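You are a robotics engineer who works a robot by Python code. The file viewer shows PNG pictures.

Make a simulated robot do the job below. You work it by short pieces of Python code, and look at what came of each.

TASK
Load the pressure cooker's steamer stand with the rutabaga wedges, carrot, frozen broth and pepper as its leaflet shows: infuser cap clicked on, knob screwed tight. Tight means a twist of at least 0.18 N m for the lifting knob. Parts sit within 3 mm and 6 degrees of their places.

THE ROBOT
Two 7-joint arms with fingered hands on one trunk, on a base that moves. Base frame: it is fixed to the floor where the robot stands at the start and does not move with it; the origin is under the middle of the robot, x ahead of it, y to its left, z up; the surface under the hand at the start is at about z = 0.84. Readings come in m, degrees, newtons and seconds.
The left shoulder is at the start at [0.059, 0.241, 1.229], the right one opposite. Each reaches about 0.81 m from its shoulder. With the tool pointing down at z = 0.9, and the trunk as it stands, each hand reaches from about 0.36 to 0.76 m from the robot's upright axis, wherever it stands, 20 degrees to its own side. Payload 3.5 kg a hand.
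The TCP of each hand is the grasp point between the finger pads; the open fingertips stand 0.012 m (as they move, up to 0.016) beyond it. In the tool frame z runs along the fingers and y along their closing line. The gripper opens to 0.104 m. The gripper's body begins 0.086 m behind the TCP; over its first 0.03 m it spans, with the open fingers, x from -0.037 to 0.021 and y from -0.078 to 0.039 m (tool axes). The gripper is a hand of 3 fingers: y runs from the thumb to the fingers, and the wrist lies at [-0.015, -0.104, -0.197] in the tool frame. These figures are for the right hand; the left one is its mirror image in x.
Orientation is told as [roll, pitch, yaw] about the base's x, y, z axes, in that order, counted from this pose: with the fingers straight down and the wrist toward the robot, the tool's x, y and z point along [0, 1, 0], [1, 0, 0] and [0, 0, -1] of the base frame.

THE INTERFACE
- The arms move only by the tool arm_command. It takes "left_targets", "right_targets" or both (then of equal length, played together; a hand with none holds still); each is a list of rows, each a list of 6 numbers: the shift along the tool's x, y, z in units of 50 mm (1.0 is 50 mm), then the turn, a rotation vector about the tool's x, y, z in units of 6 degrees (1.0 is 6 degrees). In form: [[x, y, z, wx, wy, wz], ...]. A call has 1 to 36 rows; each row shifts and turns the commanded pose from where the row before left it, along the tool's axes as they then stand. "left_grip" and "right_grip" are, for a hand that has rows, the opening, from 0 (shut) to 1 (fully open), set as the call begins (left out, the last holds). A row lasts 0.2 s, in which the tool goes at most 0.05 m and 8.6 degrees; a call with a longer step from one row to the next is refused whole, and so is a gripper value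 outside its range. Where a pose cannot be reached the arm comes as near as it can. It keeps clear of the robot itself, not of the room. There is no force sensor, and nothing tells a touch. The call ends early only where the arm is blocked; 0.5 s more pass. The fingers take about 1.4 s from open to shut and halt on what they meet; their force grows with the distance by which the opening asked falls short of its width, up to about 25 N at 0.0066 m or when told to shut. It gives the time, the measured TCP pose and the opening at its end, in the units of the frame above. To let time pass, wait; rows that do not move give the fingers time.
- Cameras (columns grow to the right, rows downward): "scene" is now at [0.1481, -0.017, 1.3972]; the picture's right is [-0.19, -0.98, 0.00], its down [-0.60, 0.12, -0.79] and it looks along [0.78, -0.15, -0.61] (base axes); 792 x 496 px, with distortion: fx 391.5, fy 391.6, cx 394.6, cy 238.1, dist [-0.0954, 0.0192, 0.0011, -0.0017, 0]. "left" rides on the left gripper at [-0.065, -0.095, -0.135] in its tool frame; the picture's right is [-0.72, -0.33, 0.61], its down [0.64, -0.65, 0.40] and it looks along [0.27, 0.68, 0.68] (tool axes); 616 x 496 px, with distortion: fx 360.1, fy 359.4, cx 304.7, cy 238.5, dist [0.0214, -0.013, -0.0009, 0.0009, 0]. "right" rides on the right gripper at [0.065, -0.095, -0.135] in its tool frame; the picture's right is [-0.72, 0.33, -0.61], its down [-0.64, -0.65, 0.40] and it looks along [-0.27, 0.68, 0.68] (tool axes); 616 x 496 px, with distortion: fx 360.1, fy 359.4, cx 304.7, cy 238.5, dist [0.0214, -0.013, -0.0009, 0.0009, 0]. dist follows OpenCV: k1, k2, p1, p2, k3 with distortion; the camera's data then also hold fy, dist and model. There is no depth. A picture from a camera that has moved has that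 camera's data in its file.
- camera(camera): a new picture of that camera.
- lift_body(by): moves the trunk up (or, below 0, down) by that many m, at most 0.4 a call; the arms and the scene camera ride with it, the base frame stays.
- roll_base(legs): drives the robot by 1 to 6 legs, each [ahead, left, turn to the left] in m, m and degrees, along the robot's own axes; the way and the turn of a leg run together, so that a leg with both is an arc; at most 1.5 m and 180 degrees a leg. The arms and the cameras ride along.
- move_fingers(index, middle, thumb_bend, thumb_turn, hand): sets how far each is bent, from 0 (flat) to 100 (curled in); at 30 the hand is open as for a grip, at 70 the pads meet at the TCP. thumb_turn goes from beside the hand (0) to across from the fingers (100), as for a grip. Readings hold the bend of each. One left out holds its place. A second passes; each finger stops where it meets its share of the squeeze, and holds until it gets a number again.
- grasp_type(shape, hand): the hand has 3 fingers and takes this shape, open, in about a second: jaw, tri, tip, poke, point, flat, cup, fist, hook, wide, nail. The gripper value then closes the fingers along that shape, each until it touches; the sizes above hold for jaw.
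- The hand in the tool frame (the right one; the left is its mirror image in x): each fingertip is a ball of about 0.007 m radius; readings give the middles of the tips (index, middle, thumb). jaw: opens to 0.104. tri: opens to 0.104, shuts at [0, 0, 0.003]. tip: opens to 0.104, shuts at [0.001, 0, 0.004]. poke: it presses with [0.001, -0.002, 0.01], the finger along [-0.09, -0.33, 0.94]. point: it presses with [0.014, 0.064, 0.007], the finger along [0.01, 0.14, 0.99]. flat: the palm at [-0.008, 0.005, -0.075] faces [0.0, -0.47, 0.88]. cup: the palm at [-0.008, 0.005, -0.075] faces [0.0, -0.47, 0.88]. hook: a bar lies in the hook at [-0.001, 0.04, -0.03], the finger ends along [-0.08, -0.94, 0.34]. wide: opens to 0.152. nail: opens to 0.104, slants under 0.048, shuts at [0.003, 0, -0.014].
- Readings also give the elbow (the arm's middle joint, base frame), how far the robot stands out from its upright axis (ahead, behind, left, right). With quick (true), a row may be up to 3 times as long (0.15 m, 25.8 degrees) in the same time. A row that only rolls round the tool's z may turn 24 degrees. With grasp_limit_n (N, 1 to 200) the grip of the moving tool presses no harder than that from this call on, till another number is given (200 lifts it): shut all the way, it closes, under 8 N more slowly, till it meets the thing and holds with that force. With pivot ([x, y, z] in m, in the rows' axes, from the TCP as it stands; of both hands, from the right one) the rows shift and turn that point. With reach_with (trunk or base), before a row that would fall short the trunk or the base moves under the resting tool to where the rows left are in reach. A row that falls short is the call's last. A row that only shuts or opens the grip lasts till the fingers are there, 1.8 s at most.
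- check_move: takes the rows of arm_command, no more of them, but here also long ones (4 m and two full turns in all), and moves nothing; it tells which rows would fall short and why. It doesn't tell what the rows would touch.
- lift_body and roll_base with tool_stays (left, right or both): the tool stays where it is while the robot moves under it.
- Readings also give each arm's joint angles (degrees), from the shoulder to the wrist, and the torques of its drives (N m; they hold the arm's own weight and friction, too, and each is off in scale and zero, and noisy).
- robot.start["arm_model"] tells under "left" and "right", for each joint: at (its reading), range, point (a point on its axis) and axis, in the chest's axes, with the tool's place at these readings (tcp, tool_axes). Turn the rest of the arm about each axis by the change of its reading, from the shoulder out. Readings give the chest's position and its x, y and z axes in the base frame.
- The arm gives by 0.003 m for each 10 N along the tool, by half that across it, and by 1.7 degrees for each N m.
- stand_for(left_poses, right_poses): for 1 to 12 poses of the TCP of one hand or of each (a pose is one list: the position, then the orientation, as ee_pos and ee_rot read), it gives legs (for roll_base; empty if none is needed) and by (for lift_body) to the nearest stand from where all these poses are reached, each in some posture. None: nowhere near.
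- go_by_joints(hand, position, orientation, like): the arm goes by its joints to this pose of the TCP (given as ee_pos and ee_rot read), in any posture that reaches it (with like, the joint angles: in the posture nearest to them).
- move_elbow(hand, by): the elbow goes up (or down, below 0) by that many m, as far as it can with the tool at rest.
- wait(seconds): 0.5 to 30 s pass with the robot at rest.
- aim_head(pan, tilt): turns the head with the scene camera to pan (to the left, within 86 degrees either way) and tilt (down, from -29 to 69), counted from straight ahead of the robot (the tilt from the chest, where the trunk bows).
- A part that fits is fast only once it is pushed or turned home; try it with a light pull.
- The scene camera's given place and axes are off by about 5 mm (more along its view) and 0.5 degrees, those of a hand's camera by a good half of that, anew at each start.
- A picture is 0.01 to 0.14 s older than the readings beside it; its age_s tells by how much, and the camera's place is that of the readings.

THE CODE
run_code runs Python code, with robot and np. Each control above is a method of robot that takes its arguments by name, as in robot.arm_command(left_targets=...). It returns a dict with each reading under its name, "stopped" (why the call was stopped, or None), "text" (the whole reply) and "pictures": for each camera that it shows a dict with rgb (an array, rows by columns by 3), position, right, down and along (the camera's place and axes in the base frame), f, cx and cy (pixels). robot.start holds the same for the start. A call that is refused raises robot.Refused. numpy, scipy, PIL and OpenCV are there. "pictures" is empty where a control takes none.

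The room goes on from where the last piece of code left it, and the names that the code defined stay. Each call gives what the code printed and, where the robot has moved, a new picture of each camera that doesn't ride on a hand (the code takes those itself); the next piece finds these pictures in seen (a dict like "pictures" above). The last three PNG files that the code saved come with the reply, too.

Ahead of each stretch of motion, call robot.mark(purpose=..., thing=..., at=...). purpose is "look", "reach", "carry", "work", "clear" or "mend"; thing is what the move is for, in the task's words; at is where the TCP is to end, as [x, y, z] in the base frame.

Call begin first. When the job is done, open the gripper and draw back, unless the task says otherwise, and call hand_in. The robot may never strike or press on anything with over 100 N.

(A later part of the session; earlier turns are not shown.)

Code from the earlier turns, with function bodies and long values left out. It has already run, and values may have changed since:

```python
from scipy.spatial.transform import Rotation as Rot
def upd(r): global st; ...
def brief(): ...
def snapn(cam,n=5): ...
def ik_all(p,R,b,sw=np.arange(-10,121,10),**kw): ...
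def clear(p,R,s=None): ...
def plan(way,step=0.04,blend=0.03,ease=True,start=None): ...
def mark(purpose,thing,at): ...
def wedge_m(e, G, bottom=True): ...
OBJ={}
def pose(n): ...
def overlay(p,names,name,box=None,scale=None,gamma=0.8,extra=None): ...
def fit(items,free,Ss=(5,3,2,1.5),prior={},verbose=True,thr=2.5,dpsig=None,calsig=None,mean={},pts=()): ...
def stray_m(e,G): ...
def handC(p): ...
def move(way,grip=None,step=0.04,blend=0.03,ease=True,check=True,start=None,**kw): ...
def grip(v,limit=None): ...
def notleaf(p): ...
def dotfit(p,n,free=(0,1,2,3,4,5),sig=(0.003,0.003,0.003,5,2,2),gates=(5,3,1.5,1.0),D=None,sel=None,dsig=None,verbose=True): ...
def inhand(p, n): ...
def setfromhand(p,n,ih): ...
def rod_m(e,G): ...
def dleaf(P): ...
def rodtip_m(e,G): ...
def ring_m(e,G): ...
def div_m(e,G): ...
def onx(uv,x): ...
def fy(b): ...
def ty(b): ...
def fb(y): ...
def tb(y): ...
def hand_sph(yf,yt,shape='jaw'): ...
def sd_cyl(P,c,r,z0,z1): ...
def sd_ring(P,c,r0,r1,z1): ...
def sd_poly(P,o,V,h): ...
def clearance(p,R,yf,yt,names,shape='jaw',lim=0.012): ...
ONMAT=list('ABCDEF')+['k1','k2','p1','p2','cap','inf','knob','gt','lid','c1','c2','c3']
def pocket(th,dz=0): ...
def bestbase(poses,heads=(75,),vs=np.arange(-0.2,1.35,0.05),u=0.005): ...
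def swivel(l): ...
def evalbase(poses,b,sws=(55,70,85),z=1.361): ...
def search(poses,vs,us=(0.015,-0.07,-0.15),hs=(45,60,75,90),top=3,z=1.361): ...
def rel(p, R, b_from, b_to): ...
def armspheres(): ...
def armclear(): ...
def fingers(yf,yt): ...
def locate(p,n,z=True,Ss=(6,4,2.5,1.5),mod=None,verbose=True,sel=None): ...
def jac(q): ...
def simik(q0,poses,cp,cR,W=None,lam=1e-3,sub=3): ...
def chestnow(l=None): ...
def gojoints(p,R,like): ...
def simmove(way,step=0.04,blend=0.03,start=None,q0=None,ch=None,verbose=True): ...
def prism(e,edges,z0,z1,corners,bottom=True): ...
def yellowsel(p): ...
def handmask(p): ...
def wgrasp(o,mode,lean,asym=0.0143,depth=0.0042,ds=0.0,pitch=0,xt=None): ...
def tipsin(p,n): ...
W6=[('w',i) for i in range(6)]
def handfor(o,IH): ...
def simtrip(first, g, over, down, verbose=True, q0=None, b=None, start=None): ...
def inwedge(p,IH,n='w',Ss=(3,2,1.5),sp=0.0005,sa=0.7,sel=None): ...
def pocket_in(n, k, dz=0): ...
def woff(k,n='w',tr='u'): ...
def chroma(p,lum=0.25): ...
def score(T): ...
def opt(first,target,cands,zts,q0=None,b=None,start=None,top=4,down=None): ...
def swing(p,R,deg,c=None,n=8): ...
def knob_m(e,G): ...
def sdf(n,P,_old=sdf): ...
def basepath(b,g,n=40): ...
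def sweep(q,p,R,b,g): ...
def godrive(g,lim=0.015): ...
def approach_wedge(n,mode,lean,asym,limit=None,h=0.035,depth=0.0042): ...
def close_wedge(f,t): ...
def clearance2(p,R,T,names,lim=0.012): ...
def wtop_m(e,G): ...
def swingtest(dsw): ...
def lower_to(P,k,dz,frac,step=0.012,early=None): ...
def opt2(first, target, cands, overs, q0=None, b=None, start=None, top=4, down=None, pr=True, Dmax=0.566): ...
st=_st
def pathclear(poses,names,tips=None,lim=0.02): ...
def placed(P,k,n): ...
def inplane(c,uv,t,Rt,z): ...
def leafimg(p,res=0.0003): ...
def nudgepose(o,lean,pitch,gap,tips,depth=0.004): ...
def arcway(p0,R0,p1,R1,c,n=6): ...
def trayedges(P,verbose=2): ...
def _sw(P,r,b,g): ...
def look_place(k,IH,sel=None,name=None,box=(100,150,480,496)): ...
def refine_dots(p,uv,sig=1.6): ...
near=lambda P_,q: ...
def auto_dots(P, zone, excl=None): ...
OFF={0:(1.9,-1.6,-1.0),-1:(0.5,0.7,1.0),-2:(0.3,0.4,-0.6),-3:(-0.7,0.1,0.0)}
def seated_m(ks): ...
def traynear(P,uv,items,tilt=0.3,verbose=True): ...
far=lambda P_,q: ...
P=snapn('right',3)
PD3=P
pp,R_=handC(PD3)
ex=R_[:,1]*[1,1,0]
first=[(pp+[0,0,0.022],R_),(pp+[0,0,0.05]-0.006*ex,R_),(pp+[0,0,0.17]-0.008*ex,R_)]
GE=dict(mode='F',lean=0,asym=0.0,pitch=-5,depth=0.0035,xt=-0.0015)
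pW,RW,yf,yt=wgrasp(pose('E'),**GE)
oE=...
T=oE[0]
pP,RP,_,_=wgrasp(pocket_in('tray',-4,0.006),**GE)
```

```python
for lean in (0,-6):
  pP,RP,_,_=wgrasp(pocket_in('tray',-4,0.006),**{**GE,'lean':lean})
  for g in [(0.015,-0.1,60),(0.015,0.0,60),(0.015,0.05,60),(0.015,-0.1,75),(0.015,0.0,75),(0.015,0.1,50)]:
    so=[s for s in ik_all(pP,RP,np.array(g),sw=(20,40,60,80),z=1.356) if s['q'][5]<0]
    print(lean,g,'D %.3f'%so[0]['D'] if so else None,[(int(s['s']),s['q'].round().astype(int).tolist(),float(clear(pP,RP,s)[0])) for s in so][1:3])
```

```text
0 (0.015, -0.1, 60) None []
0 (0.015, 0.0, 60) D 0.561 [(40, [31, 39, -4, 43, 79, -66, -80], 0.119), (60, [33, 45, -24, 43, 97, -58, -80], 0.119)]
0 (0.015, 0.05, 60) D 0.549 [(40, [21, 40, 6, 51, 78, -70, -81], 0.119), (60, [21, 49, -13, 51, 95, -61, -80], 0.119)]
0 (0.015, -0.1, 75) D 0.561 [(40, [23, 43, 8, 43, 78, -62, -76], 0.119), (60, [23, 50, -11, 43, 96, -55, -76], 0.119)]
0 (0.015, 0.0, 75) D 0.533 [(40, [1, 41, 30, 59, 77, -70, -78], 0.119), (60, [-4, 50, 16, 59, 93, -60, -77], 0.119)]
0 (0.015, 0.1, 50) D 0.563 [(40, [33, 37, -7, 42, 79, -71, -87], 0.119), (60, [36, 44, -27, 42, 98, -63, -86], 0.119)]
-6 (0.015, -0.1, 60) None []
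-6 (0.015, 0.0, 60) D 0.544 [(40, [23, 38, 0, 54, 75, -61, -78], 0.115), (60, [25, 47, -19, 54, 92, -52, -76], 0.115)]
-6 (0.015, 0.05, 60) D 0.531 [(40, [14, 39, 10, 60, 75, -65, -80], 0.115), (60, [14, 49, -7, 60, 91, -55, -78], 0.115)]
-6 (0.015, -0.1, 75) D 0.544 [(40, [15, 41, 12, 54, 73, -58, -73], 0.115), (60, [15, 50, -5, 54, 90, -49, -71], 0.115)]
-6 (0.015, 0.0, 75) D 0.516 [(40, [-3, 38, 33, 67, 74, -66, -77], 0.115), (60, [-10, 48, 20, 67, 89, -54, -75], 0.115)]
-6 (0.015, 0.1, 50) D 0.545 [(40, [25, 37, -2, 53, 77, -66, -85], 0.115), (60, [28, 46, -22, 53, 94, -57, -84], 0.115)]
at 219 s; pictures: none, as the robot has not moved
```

```python
T=[t for t in oE if t['g']==[-0.17,0.95,30] and t['zt']==(1.18,-10,10,0.08,0)][0]
print(pathclear(T['a']['poses'][2:],['rod','hub']))
mark('clear','rutabaga wedge',T['way'][-1][0])
move(first[:2],step=0.015,blend=0.008,start=(pp,R_))
P=snapn('right',3); OBJ['u']=list(OBJ['tray'])
overlay(P,['u',('u',seated_m([0,-1,-2,-5]))],'o1.png',box=(150,130,450,430),scale=3.5)
PD4=P
```

```text
[(13.0, ('index', 'rod')), (18.1, ('middle', 'rod'))]
rows 5 err mm [-2.7  1.7  0.6] (reading [-1.2  0.9  0.4] ) deg [-0.05  0.07  0.72] gap 0.0623 elbow [ 0.469 -0.171  1.219] q [51.0, 48.5, -70.4, 70.2, 72.9, -26.0, 34.5]
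at 220 s; pictures: scene, o1.png
```

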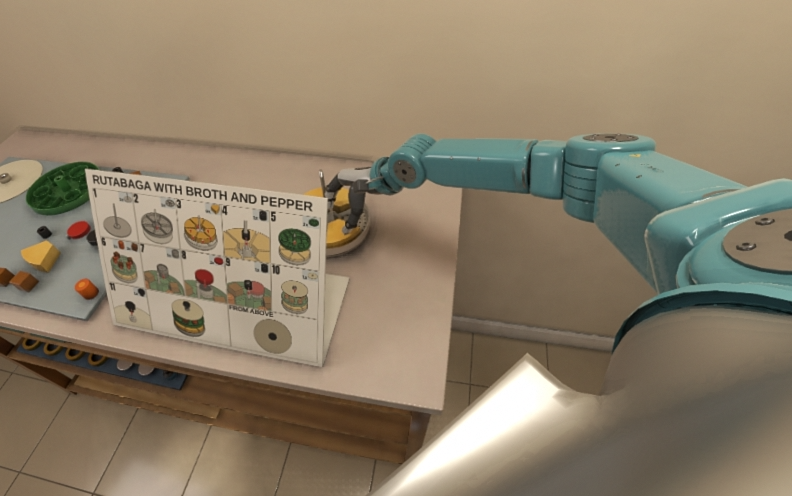

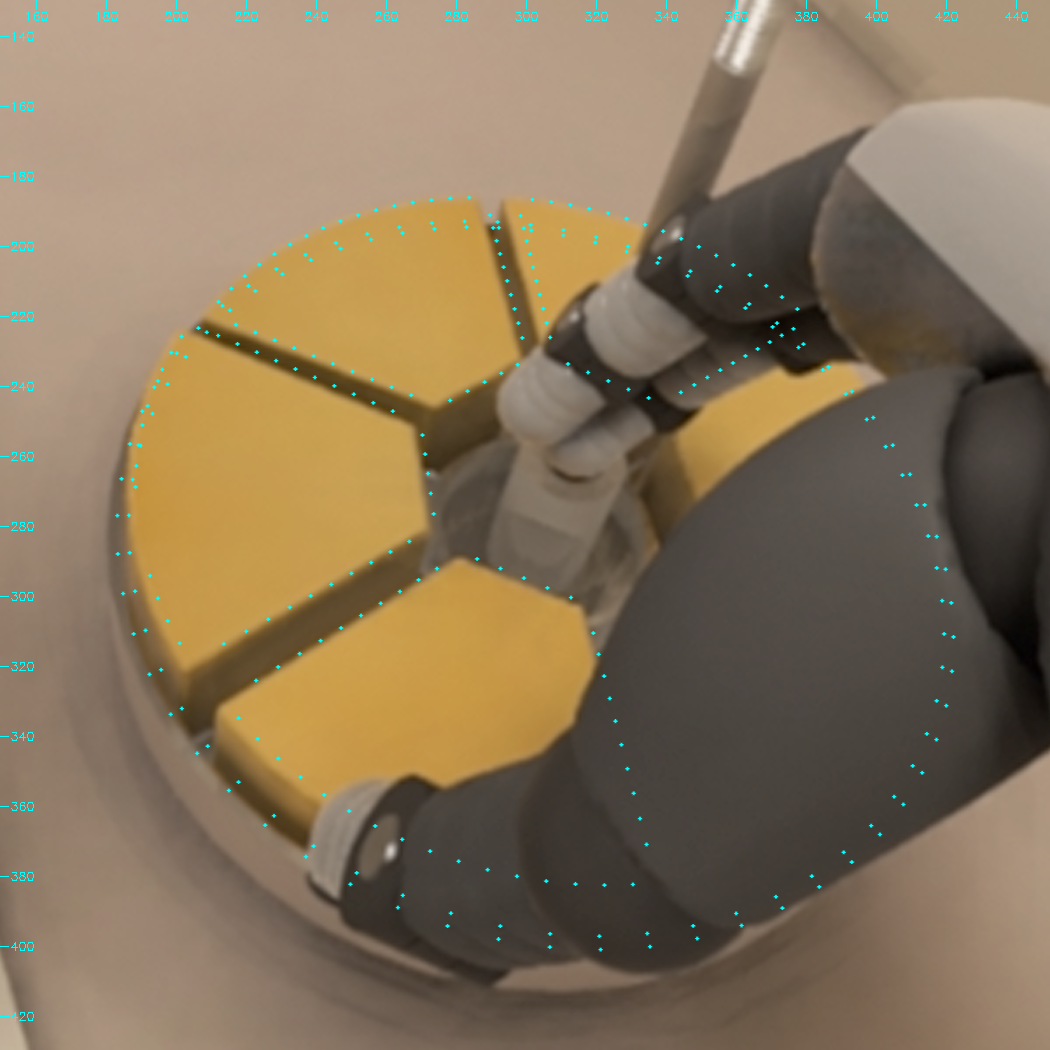

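```python
traynear(P,[],[(seated_m([0,-1,-2]),None),(stray_m,lambda P_,q:(q[:,1]>260)&(q[:,0]<235))],verbose=2); placed(P,-5,'D')
pp,R_=handC(P)
T=opt2([first[2]],(pW,RW),[(-0.17,0.95,30)],[(1.18,-10,10,0.08,0)],start=(pp,R_))[0]
way=T['way']
move(way[:1],step=0.04,start=(pp,R_),ease=True) if False else None
rows,poses=plan(way,0.04,0.04,start=(pp,R_))
# open the jaw only once the fingers are over the rod's top
k=[i for i,(p,R) in enumerate(poses) if p[2]>1.04][0]; print(k,len(rows))
upd(robot.arm_command(right_targets=rows))
mark('reach','rutabaga wedge',pW)
godrive(T['g'])
a=simmove([(pW+[0,0,0.13],RW),(pW,RW)],step=0.045); brief()
```

```text
dot dist []
u0=654.29(0.18) u1=245.41(0.32) u2=859.01(0.46) u3=128.79(0.14) u4=-0.14(0.21) u5=-0.05(0.18)
  in pocket -5: radial, tangential, height mm [-0.2 -0.4  0. ] deg [-0.   0.   0.9]
0.62 g [-0.17  0.95 30.  ] over (1.18, -10, 10, 0.08, 0) m 34 leaf 0.023 wall 0.136 rod 0.139 err 0.0000 q2 65 dq 8 q [ 47.  49. -82.  82.  16. -67. 108.]
4 10
sweep clearance leaf, wall, rod [0.071 0.135 0.137]
base [-0.189  0.953 30.5  ]
sim q [ 48.  48. -80.  79.  18. -65. 105.] err 0.0000 margin 35 (j6) leaf 0.214 wall 0.322 q2max 64 dq 7 elb [0.21 0.66 1.21]
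t 228.1 base [-0.1894  0.9529 30.5   ] R tcp(C) [0.5198 0.8476 1.1783] rot [10.3, 0.2, -29.9] gap 0.0623 bend [41.0, 35.0, 48.0, 99.0]
  q [74.8, 64.0, -63.7, 90.0, 53.2, -75.8, 67.7] tau [9.39, 2.4, 5.27, 0.65, -0.46, 0.22, 0.05] elbow [0.225 0.612 1.324] chest [-0.1754  0.9562  1.358 ]
at 228 s; pictures: scene
```

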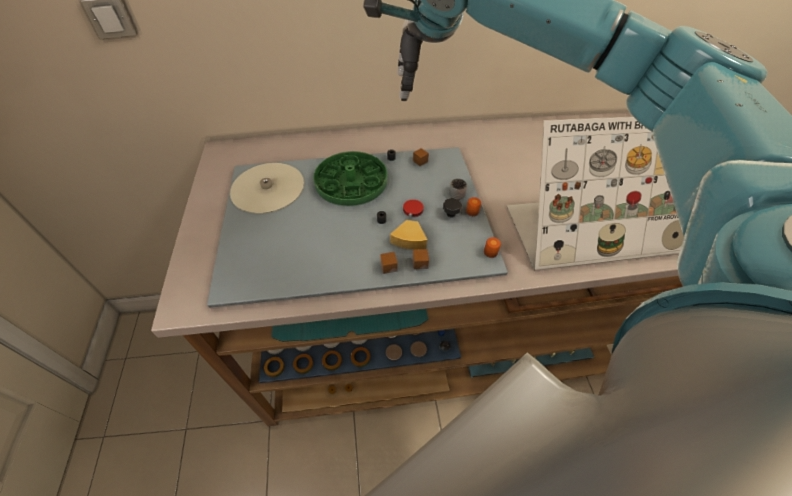

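```python
S91=snapn('scene',3)
move([(pW+[0,0,0.13],RW),(pW+[0,0,0.035],RW)],step=0.045,grip=0.645,grasp_limit_n=16)
P=snapn('right',2); OBJ['w']=list(pose('E'))[:4]; locate(P,'w'); print('  map',pose('E'),st['right_fingertips'])
overlay(P,['w'],'o1.png',box=(100,130,500,496),scale=2.6); PE0=P
```

```text
rows 8 err mm [-0.9  0.8 -0.6] (reading [ 2.7  3.1 -1.6] ) deg [0.32 0.02 0.14] gap 0.0681 elbow [0.213 0.653 1.222] q [50.6, 51.2, -78.8, 84.3, 20.2, -69.0, 103.0]
w0=451.75(0.21) w1=839.51(0.19) w2=852.86(0.41) w3=161.07(0.29)
  n,med 95:w:40:0.23
  map [  0.4541   0.8411   0.8515 161.0124] [[0.006, 0.0389, 0.0037], [-0.0107, 0.0413, 0.0039], [0.0003, -0.0418, 0.0026]]
at 230 s; pictures: scene, o1.png
```

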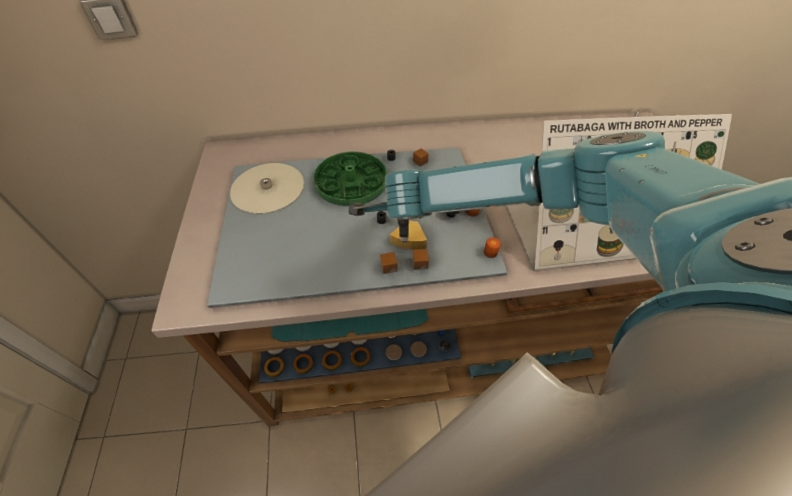

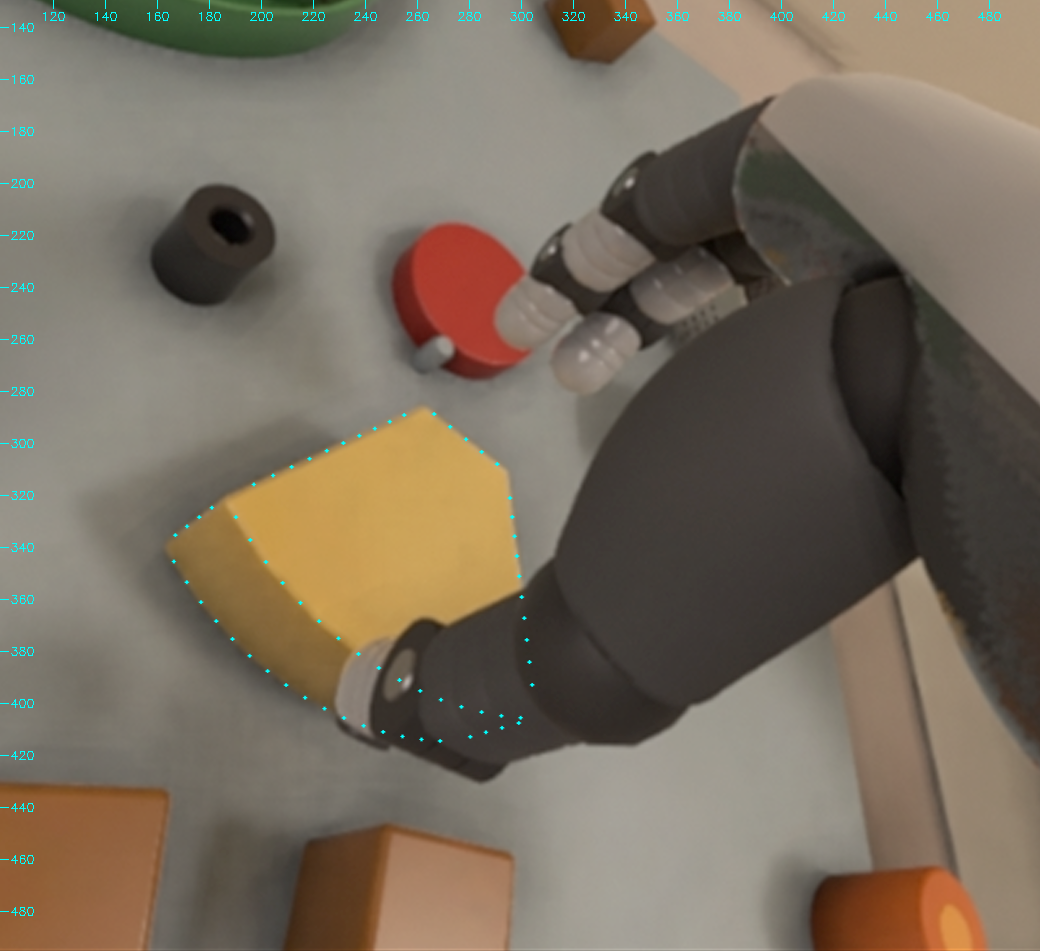

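```python
pW,RW,_,_=wgrasp(pose('w'),**GE)
move([(pW+[0,0,0.014],RW),(pW,RW)],step=0.014,start=handC(P))
P=snapn('right',3); locate(P,'w',Ss=(4,2.5,1.5)); tipsin(P,'w'); PE1=P
overlay(P,['w'],'o1.png',box=(100,130,500,496),scale=2.6)
```

```text
rows 4 err mm [-0.2 -0.2 -0.9] (reading [ 2.   1.7 -0.9] ) deg [-0.25  0.05  0.12] gap 0.0681 elbow [0.21  0.663 1.204] q [47.7, 48.2, -79.2, 78.4, 17.5, -65.5, 104.5]
w0=452.56(0.30) w1=840.50(0.22) w2=852.44(0.52) w3=161.26(0.29)
  n,med 96:w:33:0.20
  tips in part frame [[-38.2, -6.7, 25.4], [-40.6, 10.0, 25.5], [42.3, -1.0, 19.4]]
at 231 s; pictures: scene, o1.png
```

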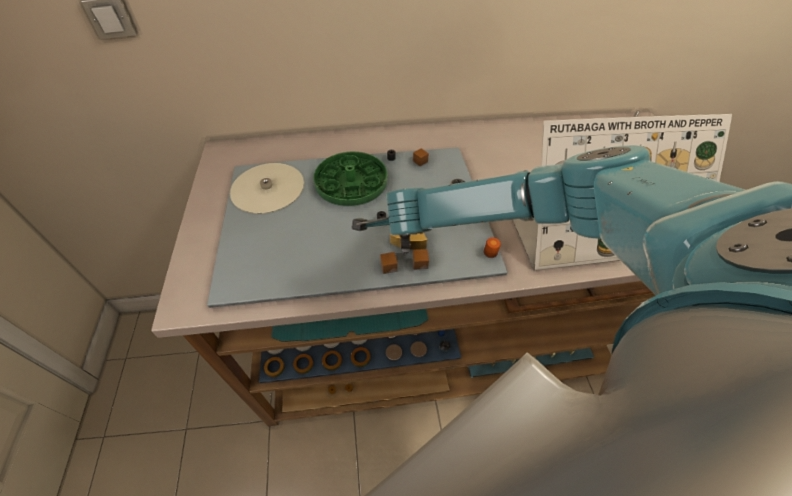

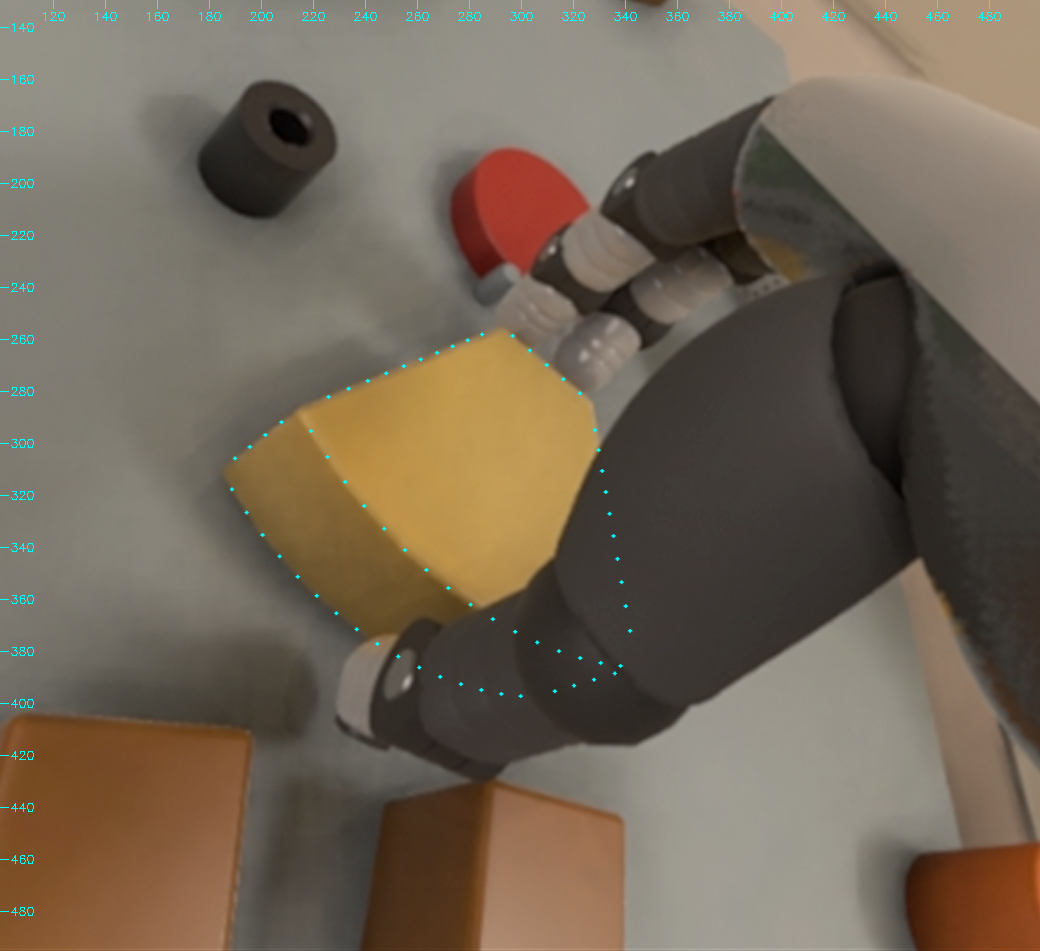

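```python
grip(0.0,16); print(st['right_bend'],st['right_fingertips'],st['right_finger_gap'])
P=snapn('right',3); z=OBJ['w'][2]; OBJ['w']=list(pose('w'))[:4]+[0,0]
fit([(P,'w')],W6,Ss=(7,4,2.5,1.5),prior={('w',2):0.0004,('w',4):0.5,('w',5):0.5},mean={('w',2):z}); tipsin(P,'w'); IH=inhand(P,'w')
overlay(P,['w'],'o1.png',box=(140,150,470,450),scale=3.2)
```

```text
gap 0.0492 bend [53.0, 52.0, 51.0, 100.0] tips [[0.0055, 0.0304, 0.0038], [-0.0108, 0.032, 0.0036], [-0.0006, -0.0339, 0.0032]]
[53.0, 52.0, 51.0, 100.0] [[0.0055, 0.0304, 0.0038], [-0.0108, 0.032, 0.0036], [-0.0006, -0.0339, 0.0032]] 0.0492
w0=451.43(0.30) w1=840.59(0.27) w2=852.29(0.39) w3=161.44(0.39) w4=-0.31(0.39) w5=-0.23(0.34)
  n,med 97:w:29:0.30
  tips in part frame [[-32.1, -6.8, 23.2], [-33.6, 9.5, 23.6], [32.1, -1.0, 18.6]]
at 233 s; pictures: scene, o1.png
```

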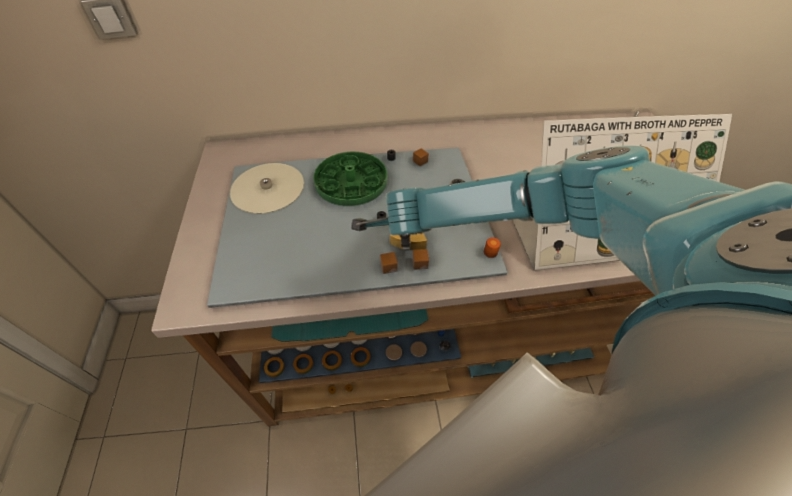

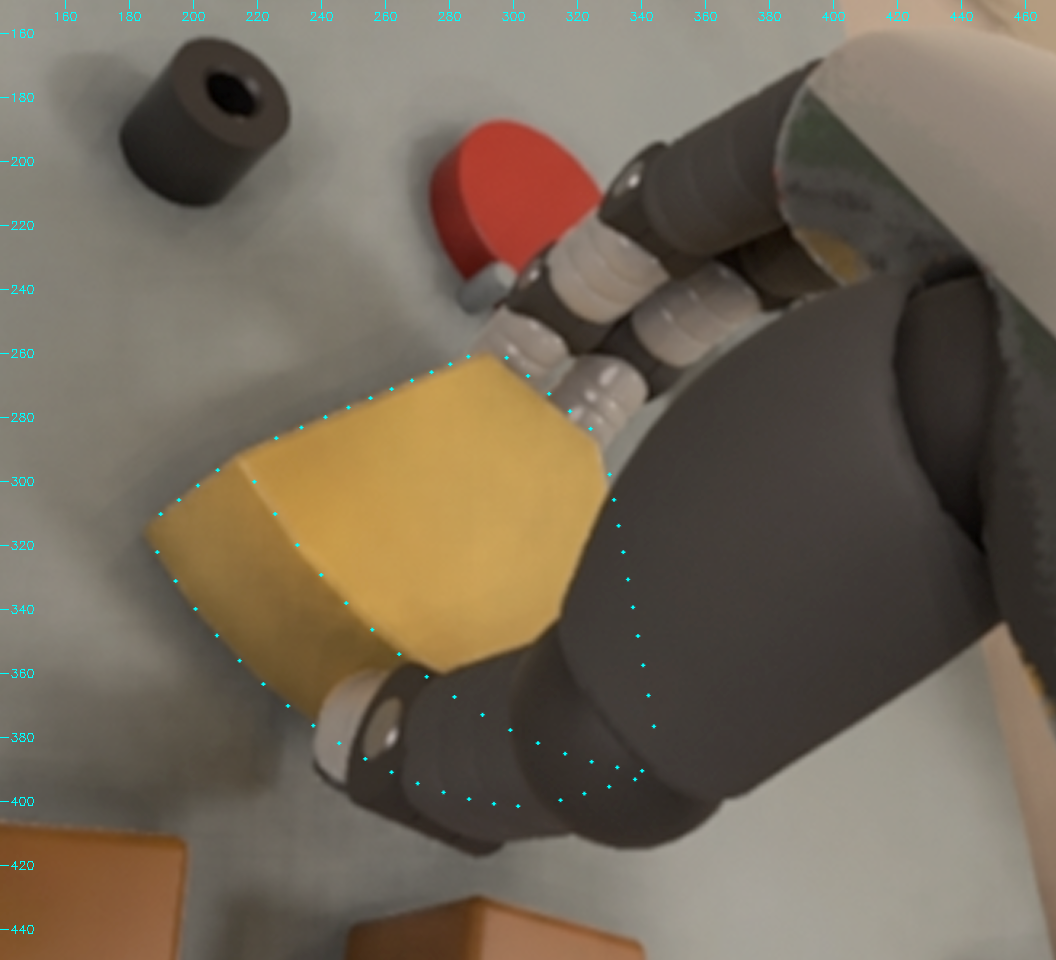

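```python
pp,R_=handC(P); OBJ['tray']=[0.6552,0.2456,0.8588,128.7,0,0]
for n,k in (('B',0),('A',-1),('F',-2),('C',-3),('D',-5)): OBJ[n]=list(pocket_in('tray',k))
pP,RP=handfor(pocket_in('tray',-4,0.007),IH); print(clearance2(pP,RP,st['right_fingertips'],['hub','rod','rim','ring','C','D']))
HELD=[0.045]
o2=opt2([(pp+[0,0,0.10],R_)],(pP,RP),[(u,v,h) for u in(0.015,) for v in(0.0,0.04,0.08) for h in(55,60,67)],[(1.18,70,0),(1.18,40,0),(1.18,70,-10)],start=(pp,R_),down=[(pP+[0,0,0.16],RP),(pP,RP)],top=8)
```

```text
[(1.7, 'middle', 'C'), (2.6, 'thumb', 'rim'), (4.1, 'index', 'hub'), (4.6, 'index', 'D'), (5.2, 'index', 'rod'), (5.3, 'middle', 'hub'), (6.9, 'middle', 'rod')]
0.76 g [ 0.015  0.04  55.   ] over (1.18, 40, 0) m 37 leaf 0.031 wall 0.139 rod 0.125 err 0.0000 q2 79 dq 13 q [ 46.  50. -62.  40. 127. -50. -88.]
0.76 g [ 0.015  0.04  55.   ] over (1.18, 70, 0) m 35 leaf 0.031 wall 0.139 rod 0.125 err 0.0000 q2 78 dq 13 q [ 46.  50. -63.  40. 128. -50. -88.]
0.76 g [ 0.015  0.04  55.   ] over (1.18, 70, -10) m 34 leaf 0.031 wall 0.139 rod 0.125 err 0.0000 q2 78 dq 15 q [ 47.  50. -65.  40. 130. -50. -89.]
0.73 g [ 0.015  0.    60.   ] over (1.18, 70, 0) m 33 leaf 0.030 wall 0.139 rod 0.125 err 0.0000 q2 80 dq 14 q [ 45.  52. -63.  41. 130. -47. -87.]
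0.73 g [ 0.015  0.    60.   ] over (1.18, 40, 0) m 34 leaf 0.030 wall 0.139 rod 0.125 err 0.0000 q2 81 dq 14 q [ 45.  52. -62.  41. 129. -47. -86.]
0.72 g [ 0.015  0.    60.   ] over (1.18, 70, -10) m 31 leaf 0.030 wall 0.139 rod 0.125 err 0.0000 q2 80 dq 16 q [ 46.  52. -65.  41. 132. -47. -87.]
0.69 g [ 0.015  0.08  55.   ] over (1.18, 70, 0) m 27 leaf 0.030 wall 0.139 rod 0.125 err 0.0000 q2 84 dq 14 q [ 44.  57. -68.  46. 136. -48. -92.]
0.69 g [ 0.015  0.08  55.   ] over (1.18, 40, 0) m 28 leaf 0.030 wall 0.139 rod 0.125 err 0.0000 q2 86 dq 14 q [ 44.  57. -67.  46. 136. -48. -92.]
at 233 s; pictures: none, as the robot has not moved
```

```python
T=opt2([(pp+[0,0,0.10],R_)],(pP,RP),[(0.015,0.055,57)],[(1.18,70,0)],start=(pp,R_),down=[(pP+[0,0,0.16],RP),(pP,RP)])[0]
mark('carry','rutabaga wedge',pP)
move(T['way'],step=0.04,blend=0.05,start=(pp,R_))
P=snapn('right',2); setfromhand(P,'w',IH)
fit([(P,'w',wedge_m)],W6,Ss=(4,2,1.5),prior={('w',0):0.001,('w',1):0.001,('w',2):0.0006,('w',3):1.5,('w',4):1,('w',5):1},verbose=2)
d=(inhand(P,'w')[0]-IH[0])*1000; print(d,st['right_finger_gap'])
assert np.abs(d).max()<2.5 and st['right_finger_gap']>0.046
IH=inhand(P,'w')
godrive(T['g'])
P=snapn('right',2); setfromhand(P,'w',IH); OBJ['u']=list(OBJ['tray']); dotfit(P,'u',sig=(0.003,0.003,0.002,3,1,1))
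pP,RP=handfor(pocket_in('tray',-4,0.007),IH)
a=simmove([(pP+[0,0,0.16],RP),(pP,RP)],step=0.035); print(pathclear(a['poses'],['rod','hub']))
overlay(P,['w','u'],'o1.png',box=(0,100,616,496),scale=1.8); PE2=P
```

```text
0.69 g [ 0.015  0.055 57.   ] over (1.18, 70, 0) m 28 leaf 0.030 wall 0.139 rod 0.125 err 0.0000 q2 84 dq 14 q [ 44.  56. -67.  46. 136. -47. -90.]
rows 13 err mm [0.5 4.2 2.2] (reading [0.6 4.2 1.6] ) deg [ 0.07 -0.1  -0.13] gap 0.0485 elbow [0.166 0.536 1.346] q [71.3, 82.6, -62.8, 96.9, 87.7, -59.6, 0.6]
w0=451.99(0.33) w1=786.11(0.32) w2=1157.79(0.58) w3=-135.42(0.43) w4=-3.75(0.59) w5=2.35(0.43)
[-0.4683  0.2686  0.0358] 0.0485
sweep clearance leaf, wall, rod [0.031 0.197 0.126]
base [-0.008  0.049 57.8  ]
dots 99 u 30 of 126 med 0.11 [655.57 246.28 858.38] [129.16   0.35  -0.31] sd [0.33 0.15 1.02 0.16 0.65 0.6 ]
sim q [ 48.  48. -61.  26. 131. -57. -95.] err 0.0000 margin 24 (j4) leaf 0.120 wall 0.137 q2max 82 dq 13 elb [ 0.48 -0.02  1.21]
[(4.5, ('index', 'rod')), (5.4, ('index', 'hub')), (7.1, ('middle', 'hub')), (7.8, ('middle', 'rod')), (19.6, ('body', 'rod'))]
at 241 s; pictures: scene, o1.png
```

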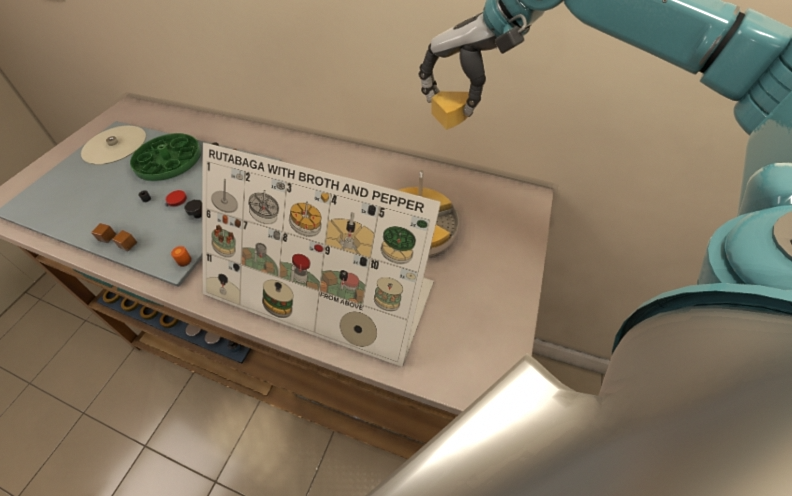

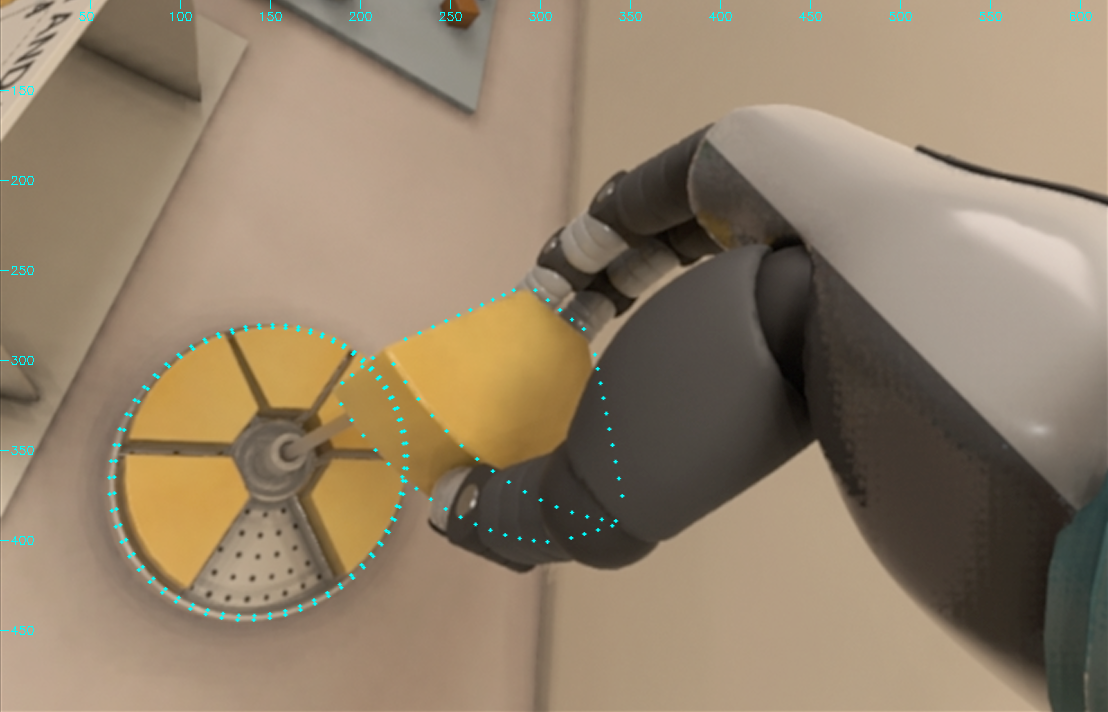

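```python
fit([(P,'w',wedge_m)],W6,Ss=(5,3,2,1.5),prior={('w',0):0.001,('w',1):0.001,('w',2):0.001,('w',3):1.5,('w',4):2,('w',5):2},verbose=2)
print((inhand(P,'w')[0]-IH[0])*1000,np.degrees(Rot.from_matrix(inhand(P,'w')[1]@IH[1].T).as_rotvec()),st['right_finger_gap'],st['right_fingertips']); IH=inhand(P,'w')
OBJ['tray']=[0.6555,0.2460,0.8588,129.0,0,0]
pP,RP=handfor(pocket_in('tray',-4,0.007),IH); ex=RP[:,1]*[1,1,0]
move([(pP+[0,0,0.17]-0.012*ex,RP),(pP+[0,0,0.04]-0.004*ex,RP)],step=0.035,start=handC(P))
P=snapn('right',3); setfromhand(P,'w',IH); OBJ['u']=list(OBJ['tray'])
overlay(P,['w','u',('u',seated_m([0,-1,-2,-3,-5]))],'o1.png',box=(80,130,450,440),scale=3.3)
```

```text
w0=634.05(0.40) w1=198.83(0.42) w2=1157.09(0.91) w3=-108.93(0.42) w4=-4.75(0.54) w5=-0.25(0.61)
[-0.7107 -0.3092  0.2144] [ 0.1328 -0.6245  0.7739] 0.0485 [[0.0055, 0.0304, 0.0038], [-0.0115, 0.0298, 0.0026], [-0.0006, -0.0339, 0.0032]]
rows 10 err mm [-0.5  1.   0.3] (reading [ 1.  -0.8 -0.3] ) deg [-0.09  0.21 -0.37] gap 0.0482 elbow [ 0.486 -0.057  1.238] q [48.0, 57.1, -62.2, 41.4, 129.4, -55.9, -85.8]
at 243 s; pictures: scene, o1.png
```

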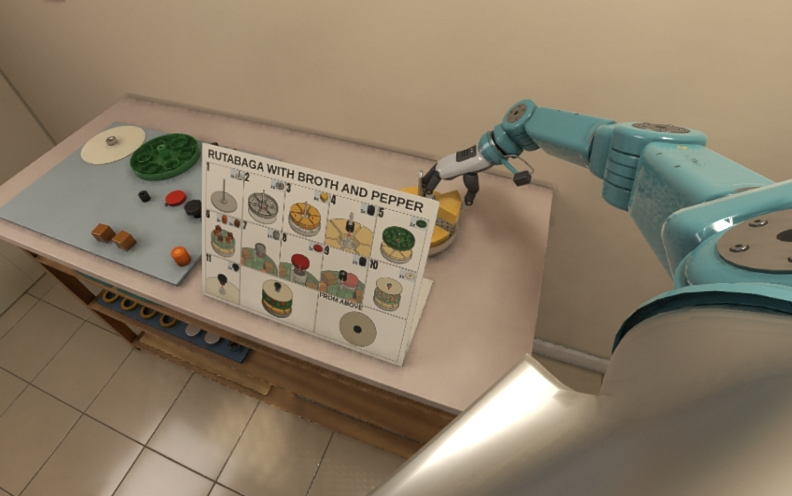

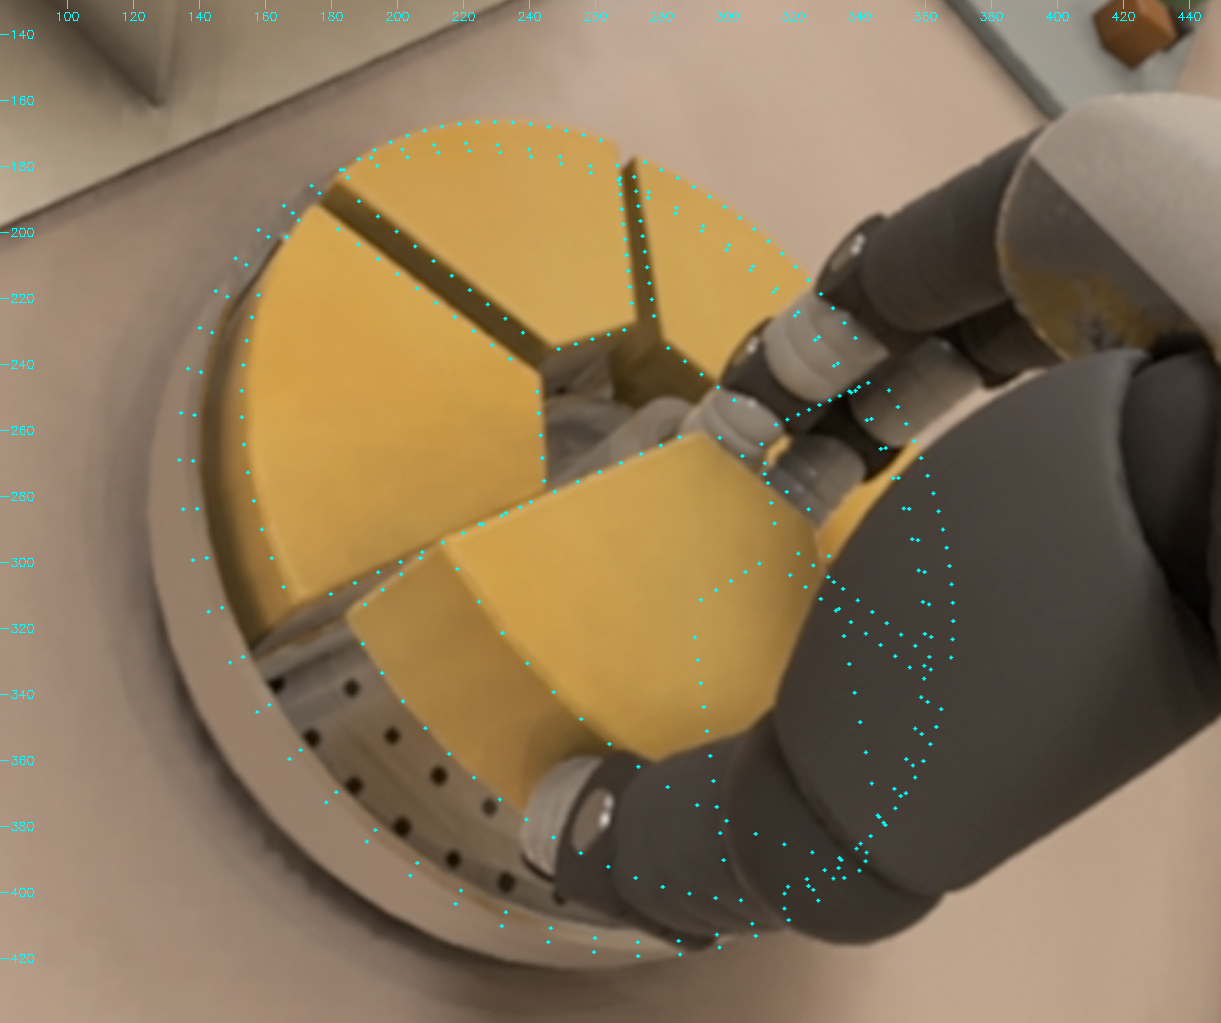

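```python
farE=lambda P_,q:(q[:,1]<285-(q[:,0]-215)*0.42)&(q[:,0]<310)
def look_E(P,IH,uv=None,box=(80,130,450,440)):
    d=auto_dots(P,lambda d:(d[:,1]>310)&(d[:,0]<240)) if uv is None else uv
    traynear(P,d,[(seated_m([0,-1,-5]),farE)],verbose=True)
    setfromhand(P,'w',IH)
    fit([(P,'w',wedge_m)],W6,Ss=(3,2,1.5),prior={('w',0):0.0006,('w',1):0.0006,('w',2):0.0004,('w',3):1,('w',4):0.7,('w',5):0.7},verbose=2)
    print((inhand(P,'w')[0]-IH[0])*1000); woff(-4)
    overlay(P,['w','u',('u',seated_m([0,-1,-5]))],'o1.png',box=box,scale=3.3)
look_E(P,IH,[(186,338),(198.5,352.5),(212.5,364.5),(174,353),(187,367.5),(201.5,380),(217,390),(233,397)])
for n,k in (('B',0),('A',-1),('D',-5)):
    OBJ[n]=list(pocket_in('u',k)); fit([(P,n,wtop_m,farE)],[(n,0),(n,1),(n,3)],Ss=(4,3,2,1.5),verbose=False); woff(k,n)
```

```text
dot dist [1.6 1.7 1.9 2.  1.9 1.7 1.6 1.6]
u0=655.62(0.10) u1=246.64(0.20) u2=859.36(0.23) u3=128.73(0.10) u4=-0.18(0.13) u5=-0.11(0.17)
  n,med 100:u:88:0.22
  pts [[0.0, -0.3], [0.0, -0.0], [0.1, 0.2], [-0.3, -0.2], [-0.1, -0.1], [0.0, -0.1], [0.1, 0.0], [0.2, 0.2]]
w0=666.47(0.27) w1=187.48(0.27) w2=909.00(0.38) w3=-79.30(0.38) w4=-0.20(0.31) w5=0.20(0.52)
[ 0.196  -0.108   0.0516]
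  in pocket -4: radial, tangential, height mm [ 3.8 -0.6 46.4] deg [-0.3  0.  -0.3]
  in pocket 0: radial, tangential, height mm [ 2.  -1.6  0. ] deg [ 0.  -0.  -0.6]
  in pocket -1: radial, tangential, height mm [0.6 0.5 0. ] deg [-0.  -0.   1.8]
  in pocket -5: radial, tangential, height mm [-0.  -0.8  0. ] deg [ 0.  -0.  -0.2]
at 243 s; pictures: o1.png
```

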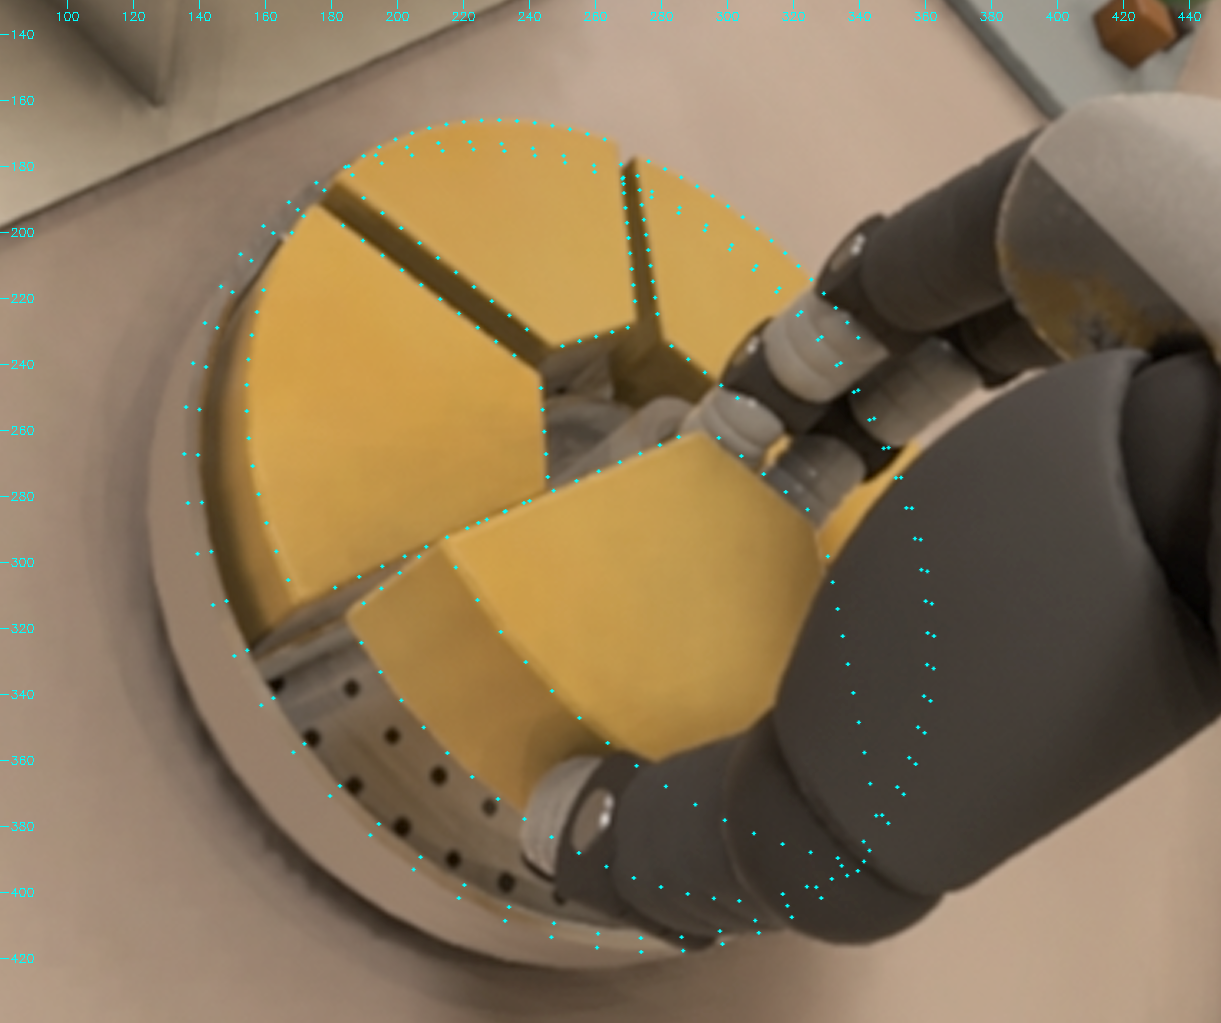

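```python
IH=inhand(P,'w')
lower_to(P,-4,0.021,0.85,early=0.010)
P=snapn('right',3); farE=lambda P_,q:(q[:,1]<275-(q[:,0]-215)*0.42)&(q[:,0]<310)
look_E(P,IH,box=(80,110,450,440))
```

```text
shift [ -0.2   3.1 -25.5] [ 0.  -0.3  0.3]
rows 4 err mm [1.4 0.2 0.1] (reading [ 0.1 -1.4 -0.5] ) deg [ 0.39 -0.17 -0.05] gap 0.0482 elbow [ 0.481 -0.034  1.22 ] q [47.4, 51.4, -60.4, 31.9, 129.9, -57.4, -92.0]
dot dist [2.6]
u0=657.24(0.10) u1=247.40(0.28) u2=859.95(0.25) u3=128.42(0.12) u4=-0.06(0.13) u5=-0.06(0.18)
  n,med 101:u:85:0.22
  pts [[0.2, -0.2]]
w0=667.83(0.26) w1=191.00(0.27) w2=883.55(0.36) w3=-79.42(0.34) w4=0.27(0.29) w5=-0.09(0.49)
[0.0106 0.0286 0.1314]
  in pocket -4: radial, tangential, height mm [ 0.9 -0.  20.5] deg [ 0.1  0.3 -0.1]
at 245 s; pictures: scene, o1.png
```

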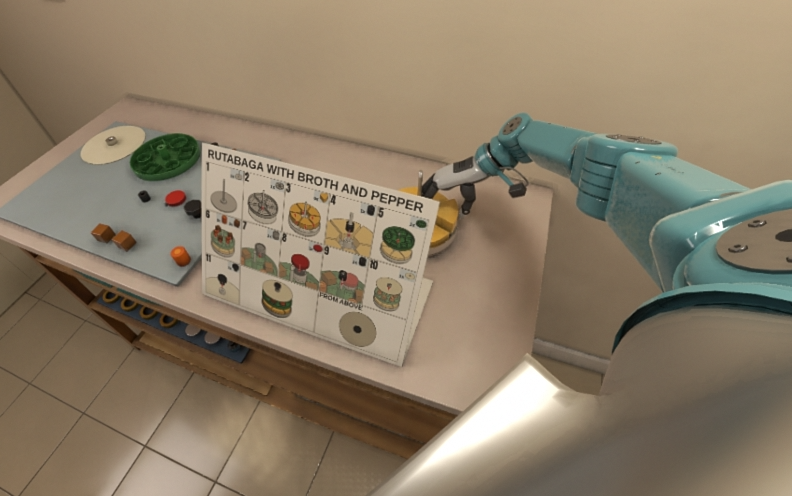

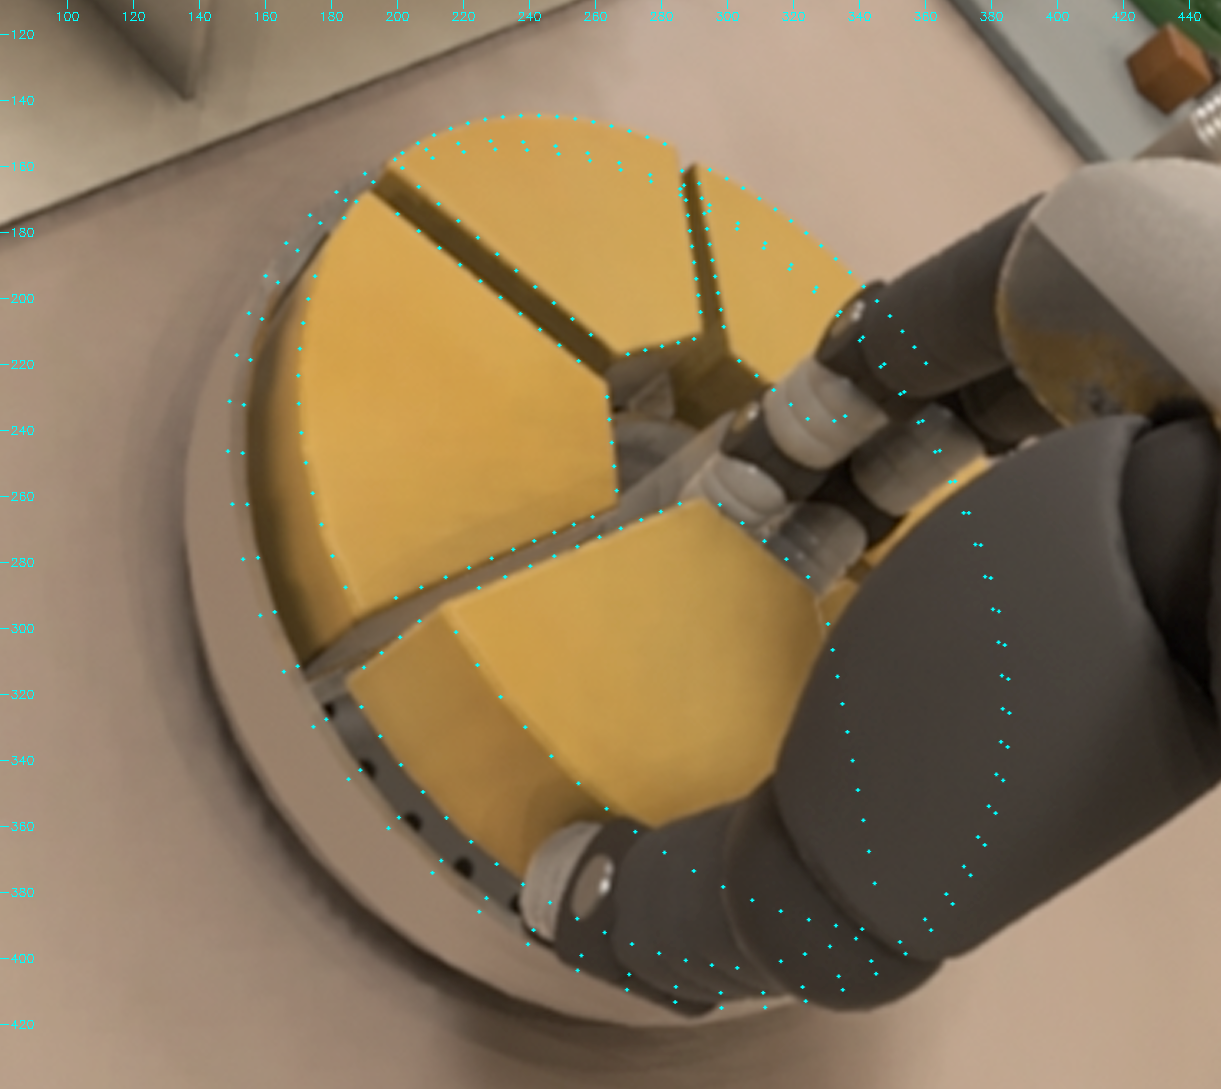

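```python
IH=inhand(P,'w')
lower_to(P,-4,0.007,0.8,step=0.006)
P=snapn('right',3); farE=lambda P_,q:(q[:,1]<272-(q[:,0]-215)*0.42)&(q[:,0]<320)
look_E(P,IH,uv=[],box=(100,100,450,440))
pp,R_=handC(P); _t=OBJ['tray']; OBJ['tray']=list(pose('u')); print(clearance2(pp,R_,st['right_fingertips'],['hub','rod','rim','ring'])); OBJ['tray']=_t; print(st['right_finger_gap'],st['right_fingertips'])
```

```text
shift [ -0.1   0.8 -13.5] [-0.3  0.   0.1]
rows 4 err mm [ 0.8 -1.2 -0.7] (reading [-0.6 -2.4 -1.6] ) deg [-0.07 -0.07  0.33] gap 0.0482 elbow [ 0.474 -0.001  1.213] q [50.1, 45.0, -59.7, 18.9, 129.4, -61.6, -98.1]
dot dist []
u0=656.61(0.15) u1=246.73(0.51) u2=859.09(0.41) u3=128.55(0.17) u4=0.03(0.16) u5=-0.31(0.20)
  n,med 102:u:82:0.19
w0=668.58(0.26) w1=189.98(0.24) w2=869.14(0.37) w3=-78.72(0.36) w4=-0.77(0.29) w5=-0.03(0.49)
[ 0.0368 -0.5094  0.1128]
  in pocket -4: radial, tangential, height mm [1.5 1.2 7. ] deg [-0.4 -0.7  0.5]
[(3.4, 'thumb', 'rim'), (5.1, 'index', 'hub'), (5.5, 'index', 'rod'), (6.3, 'middle', 'hub'), (8.1, 'middle', 'rod')]
0.0482 [[0.0058, 0.0302, 0.0036], [-0.0115, 0.0298, 0.0026], [-0.0006, -0.0339, 0.0032]]
at 246 s; pictures: scene, o1.png
```

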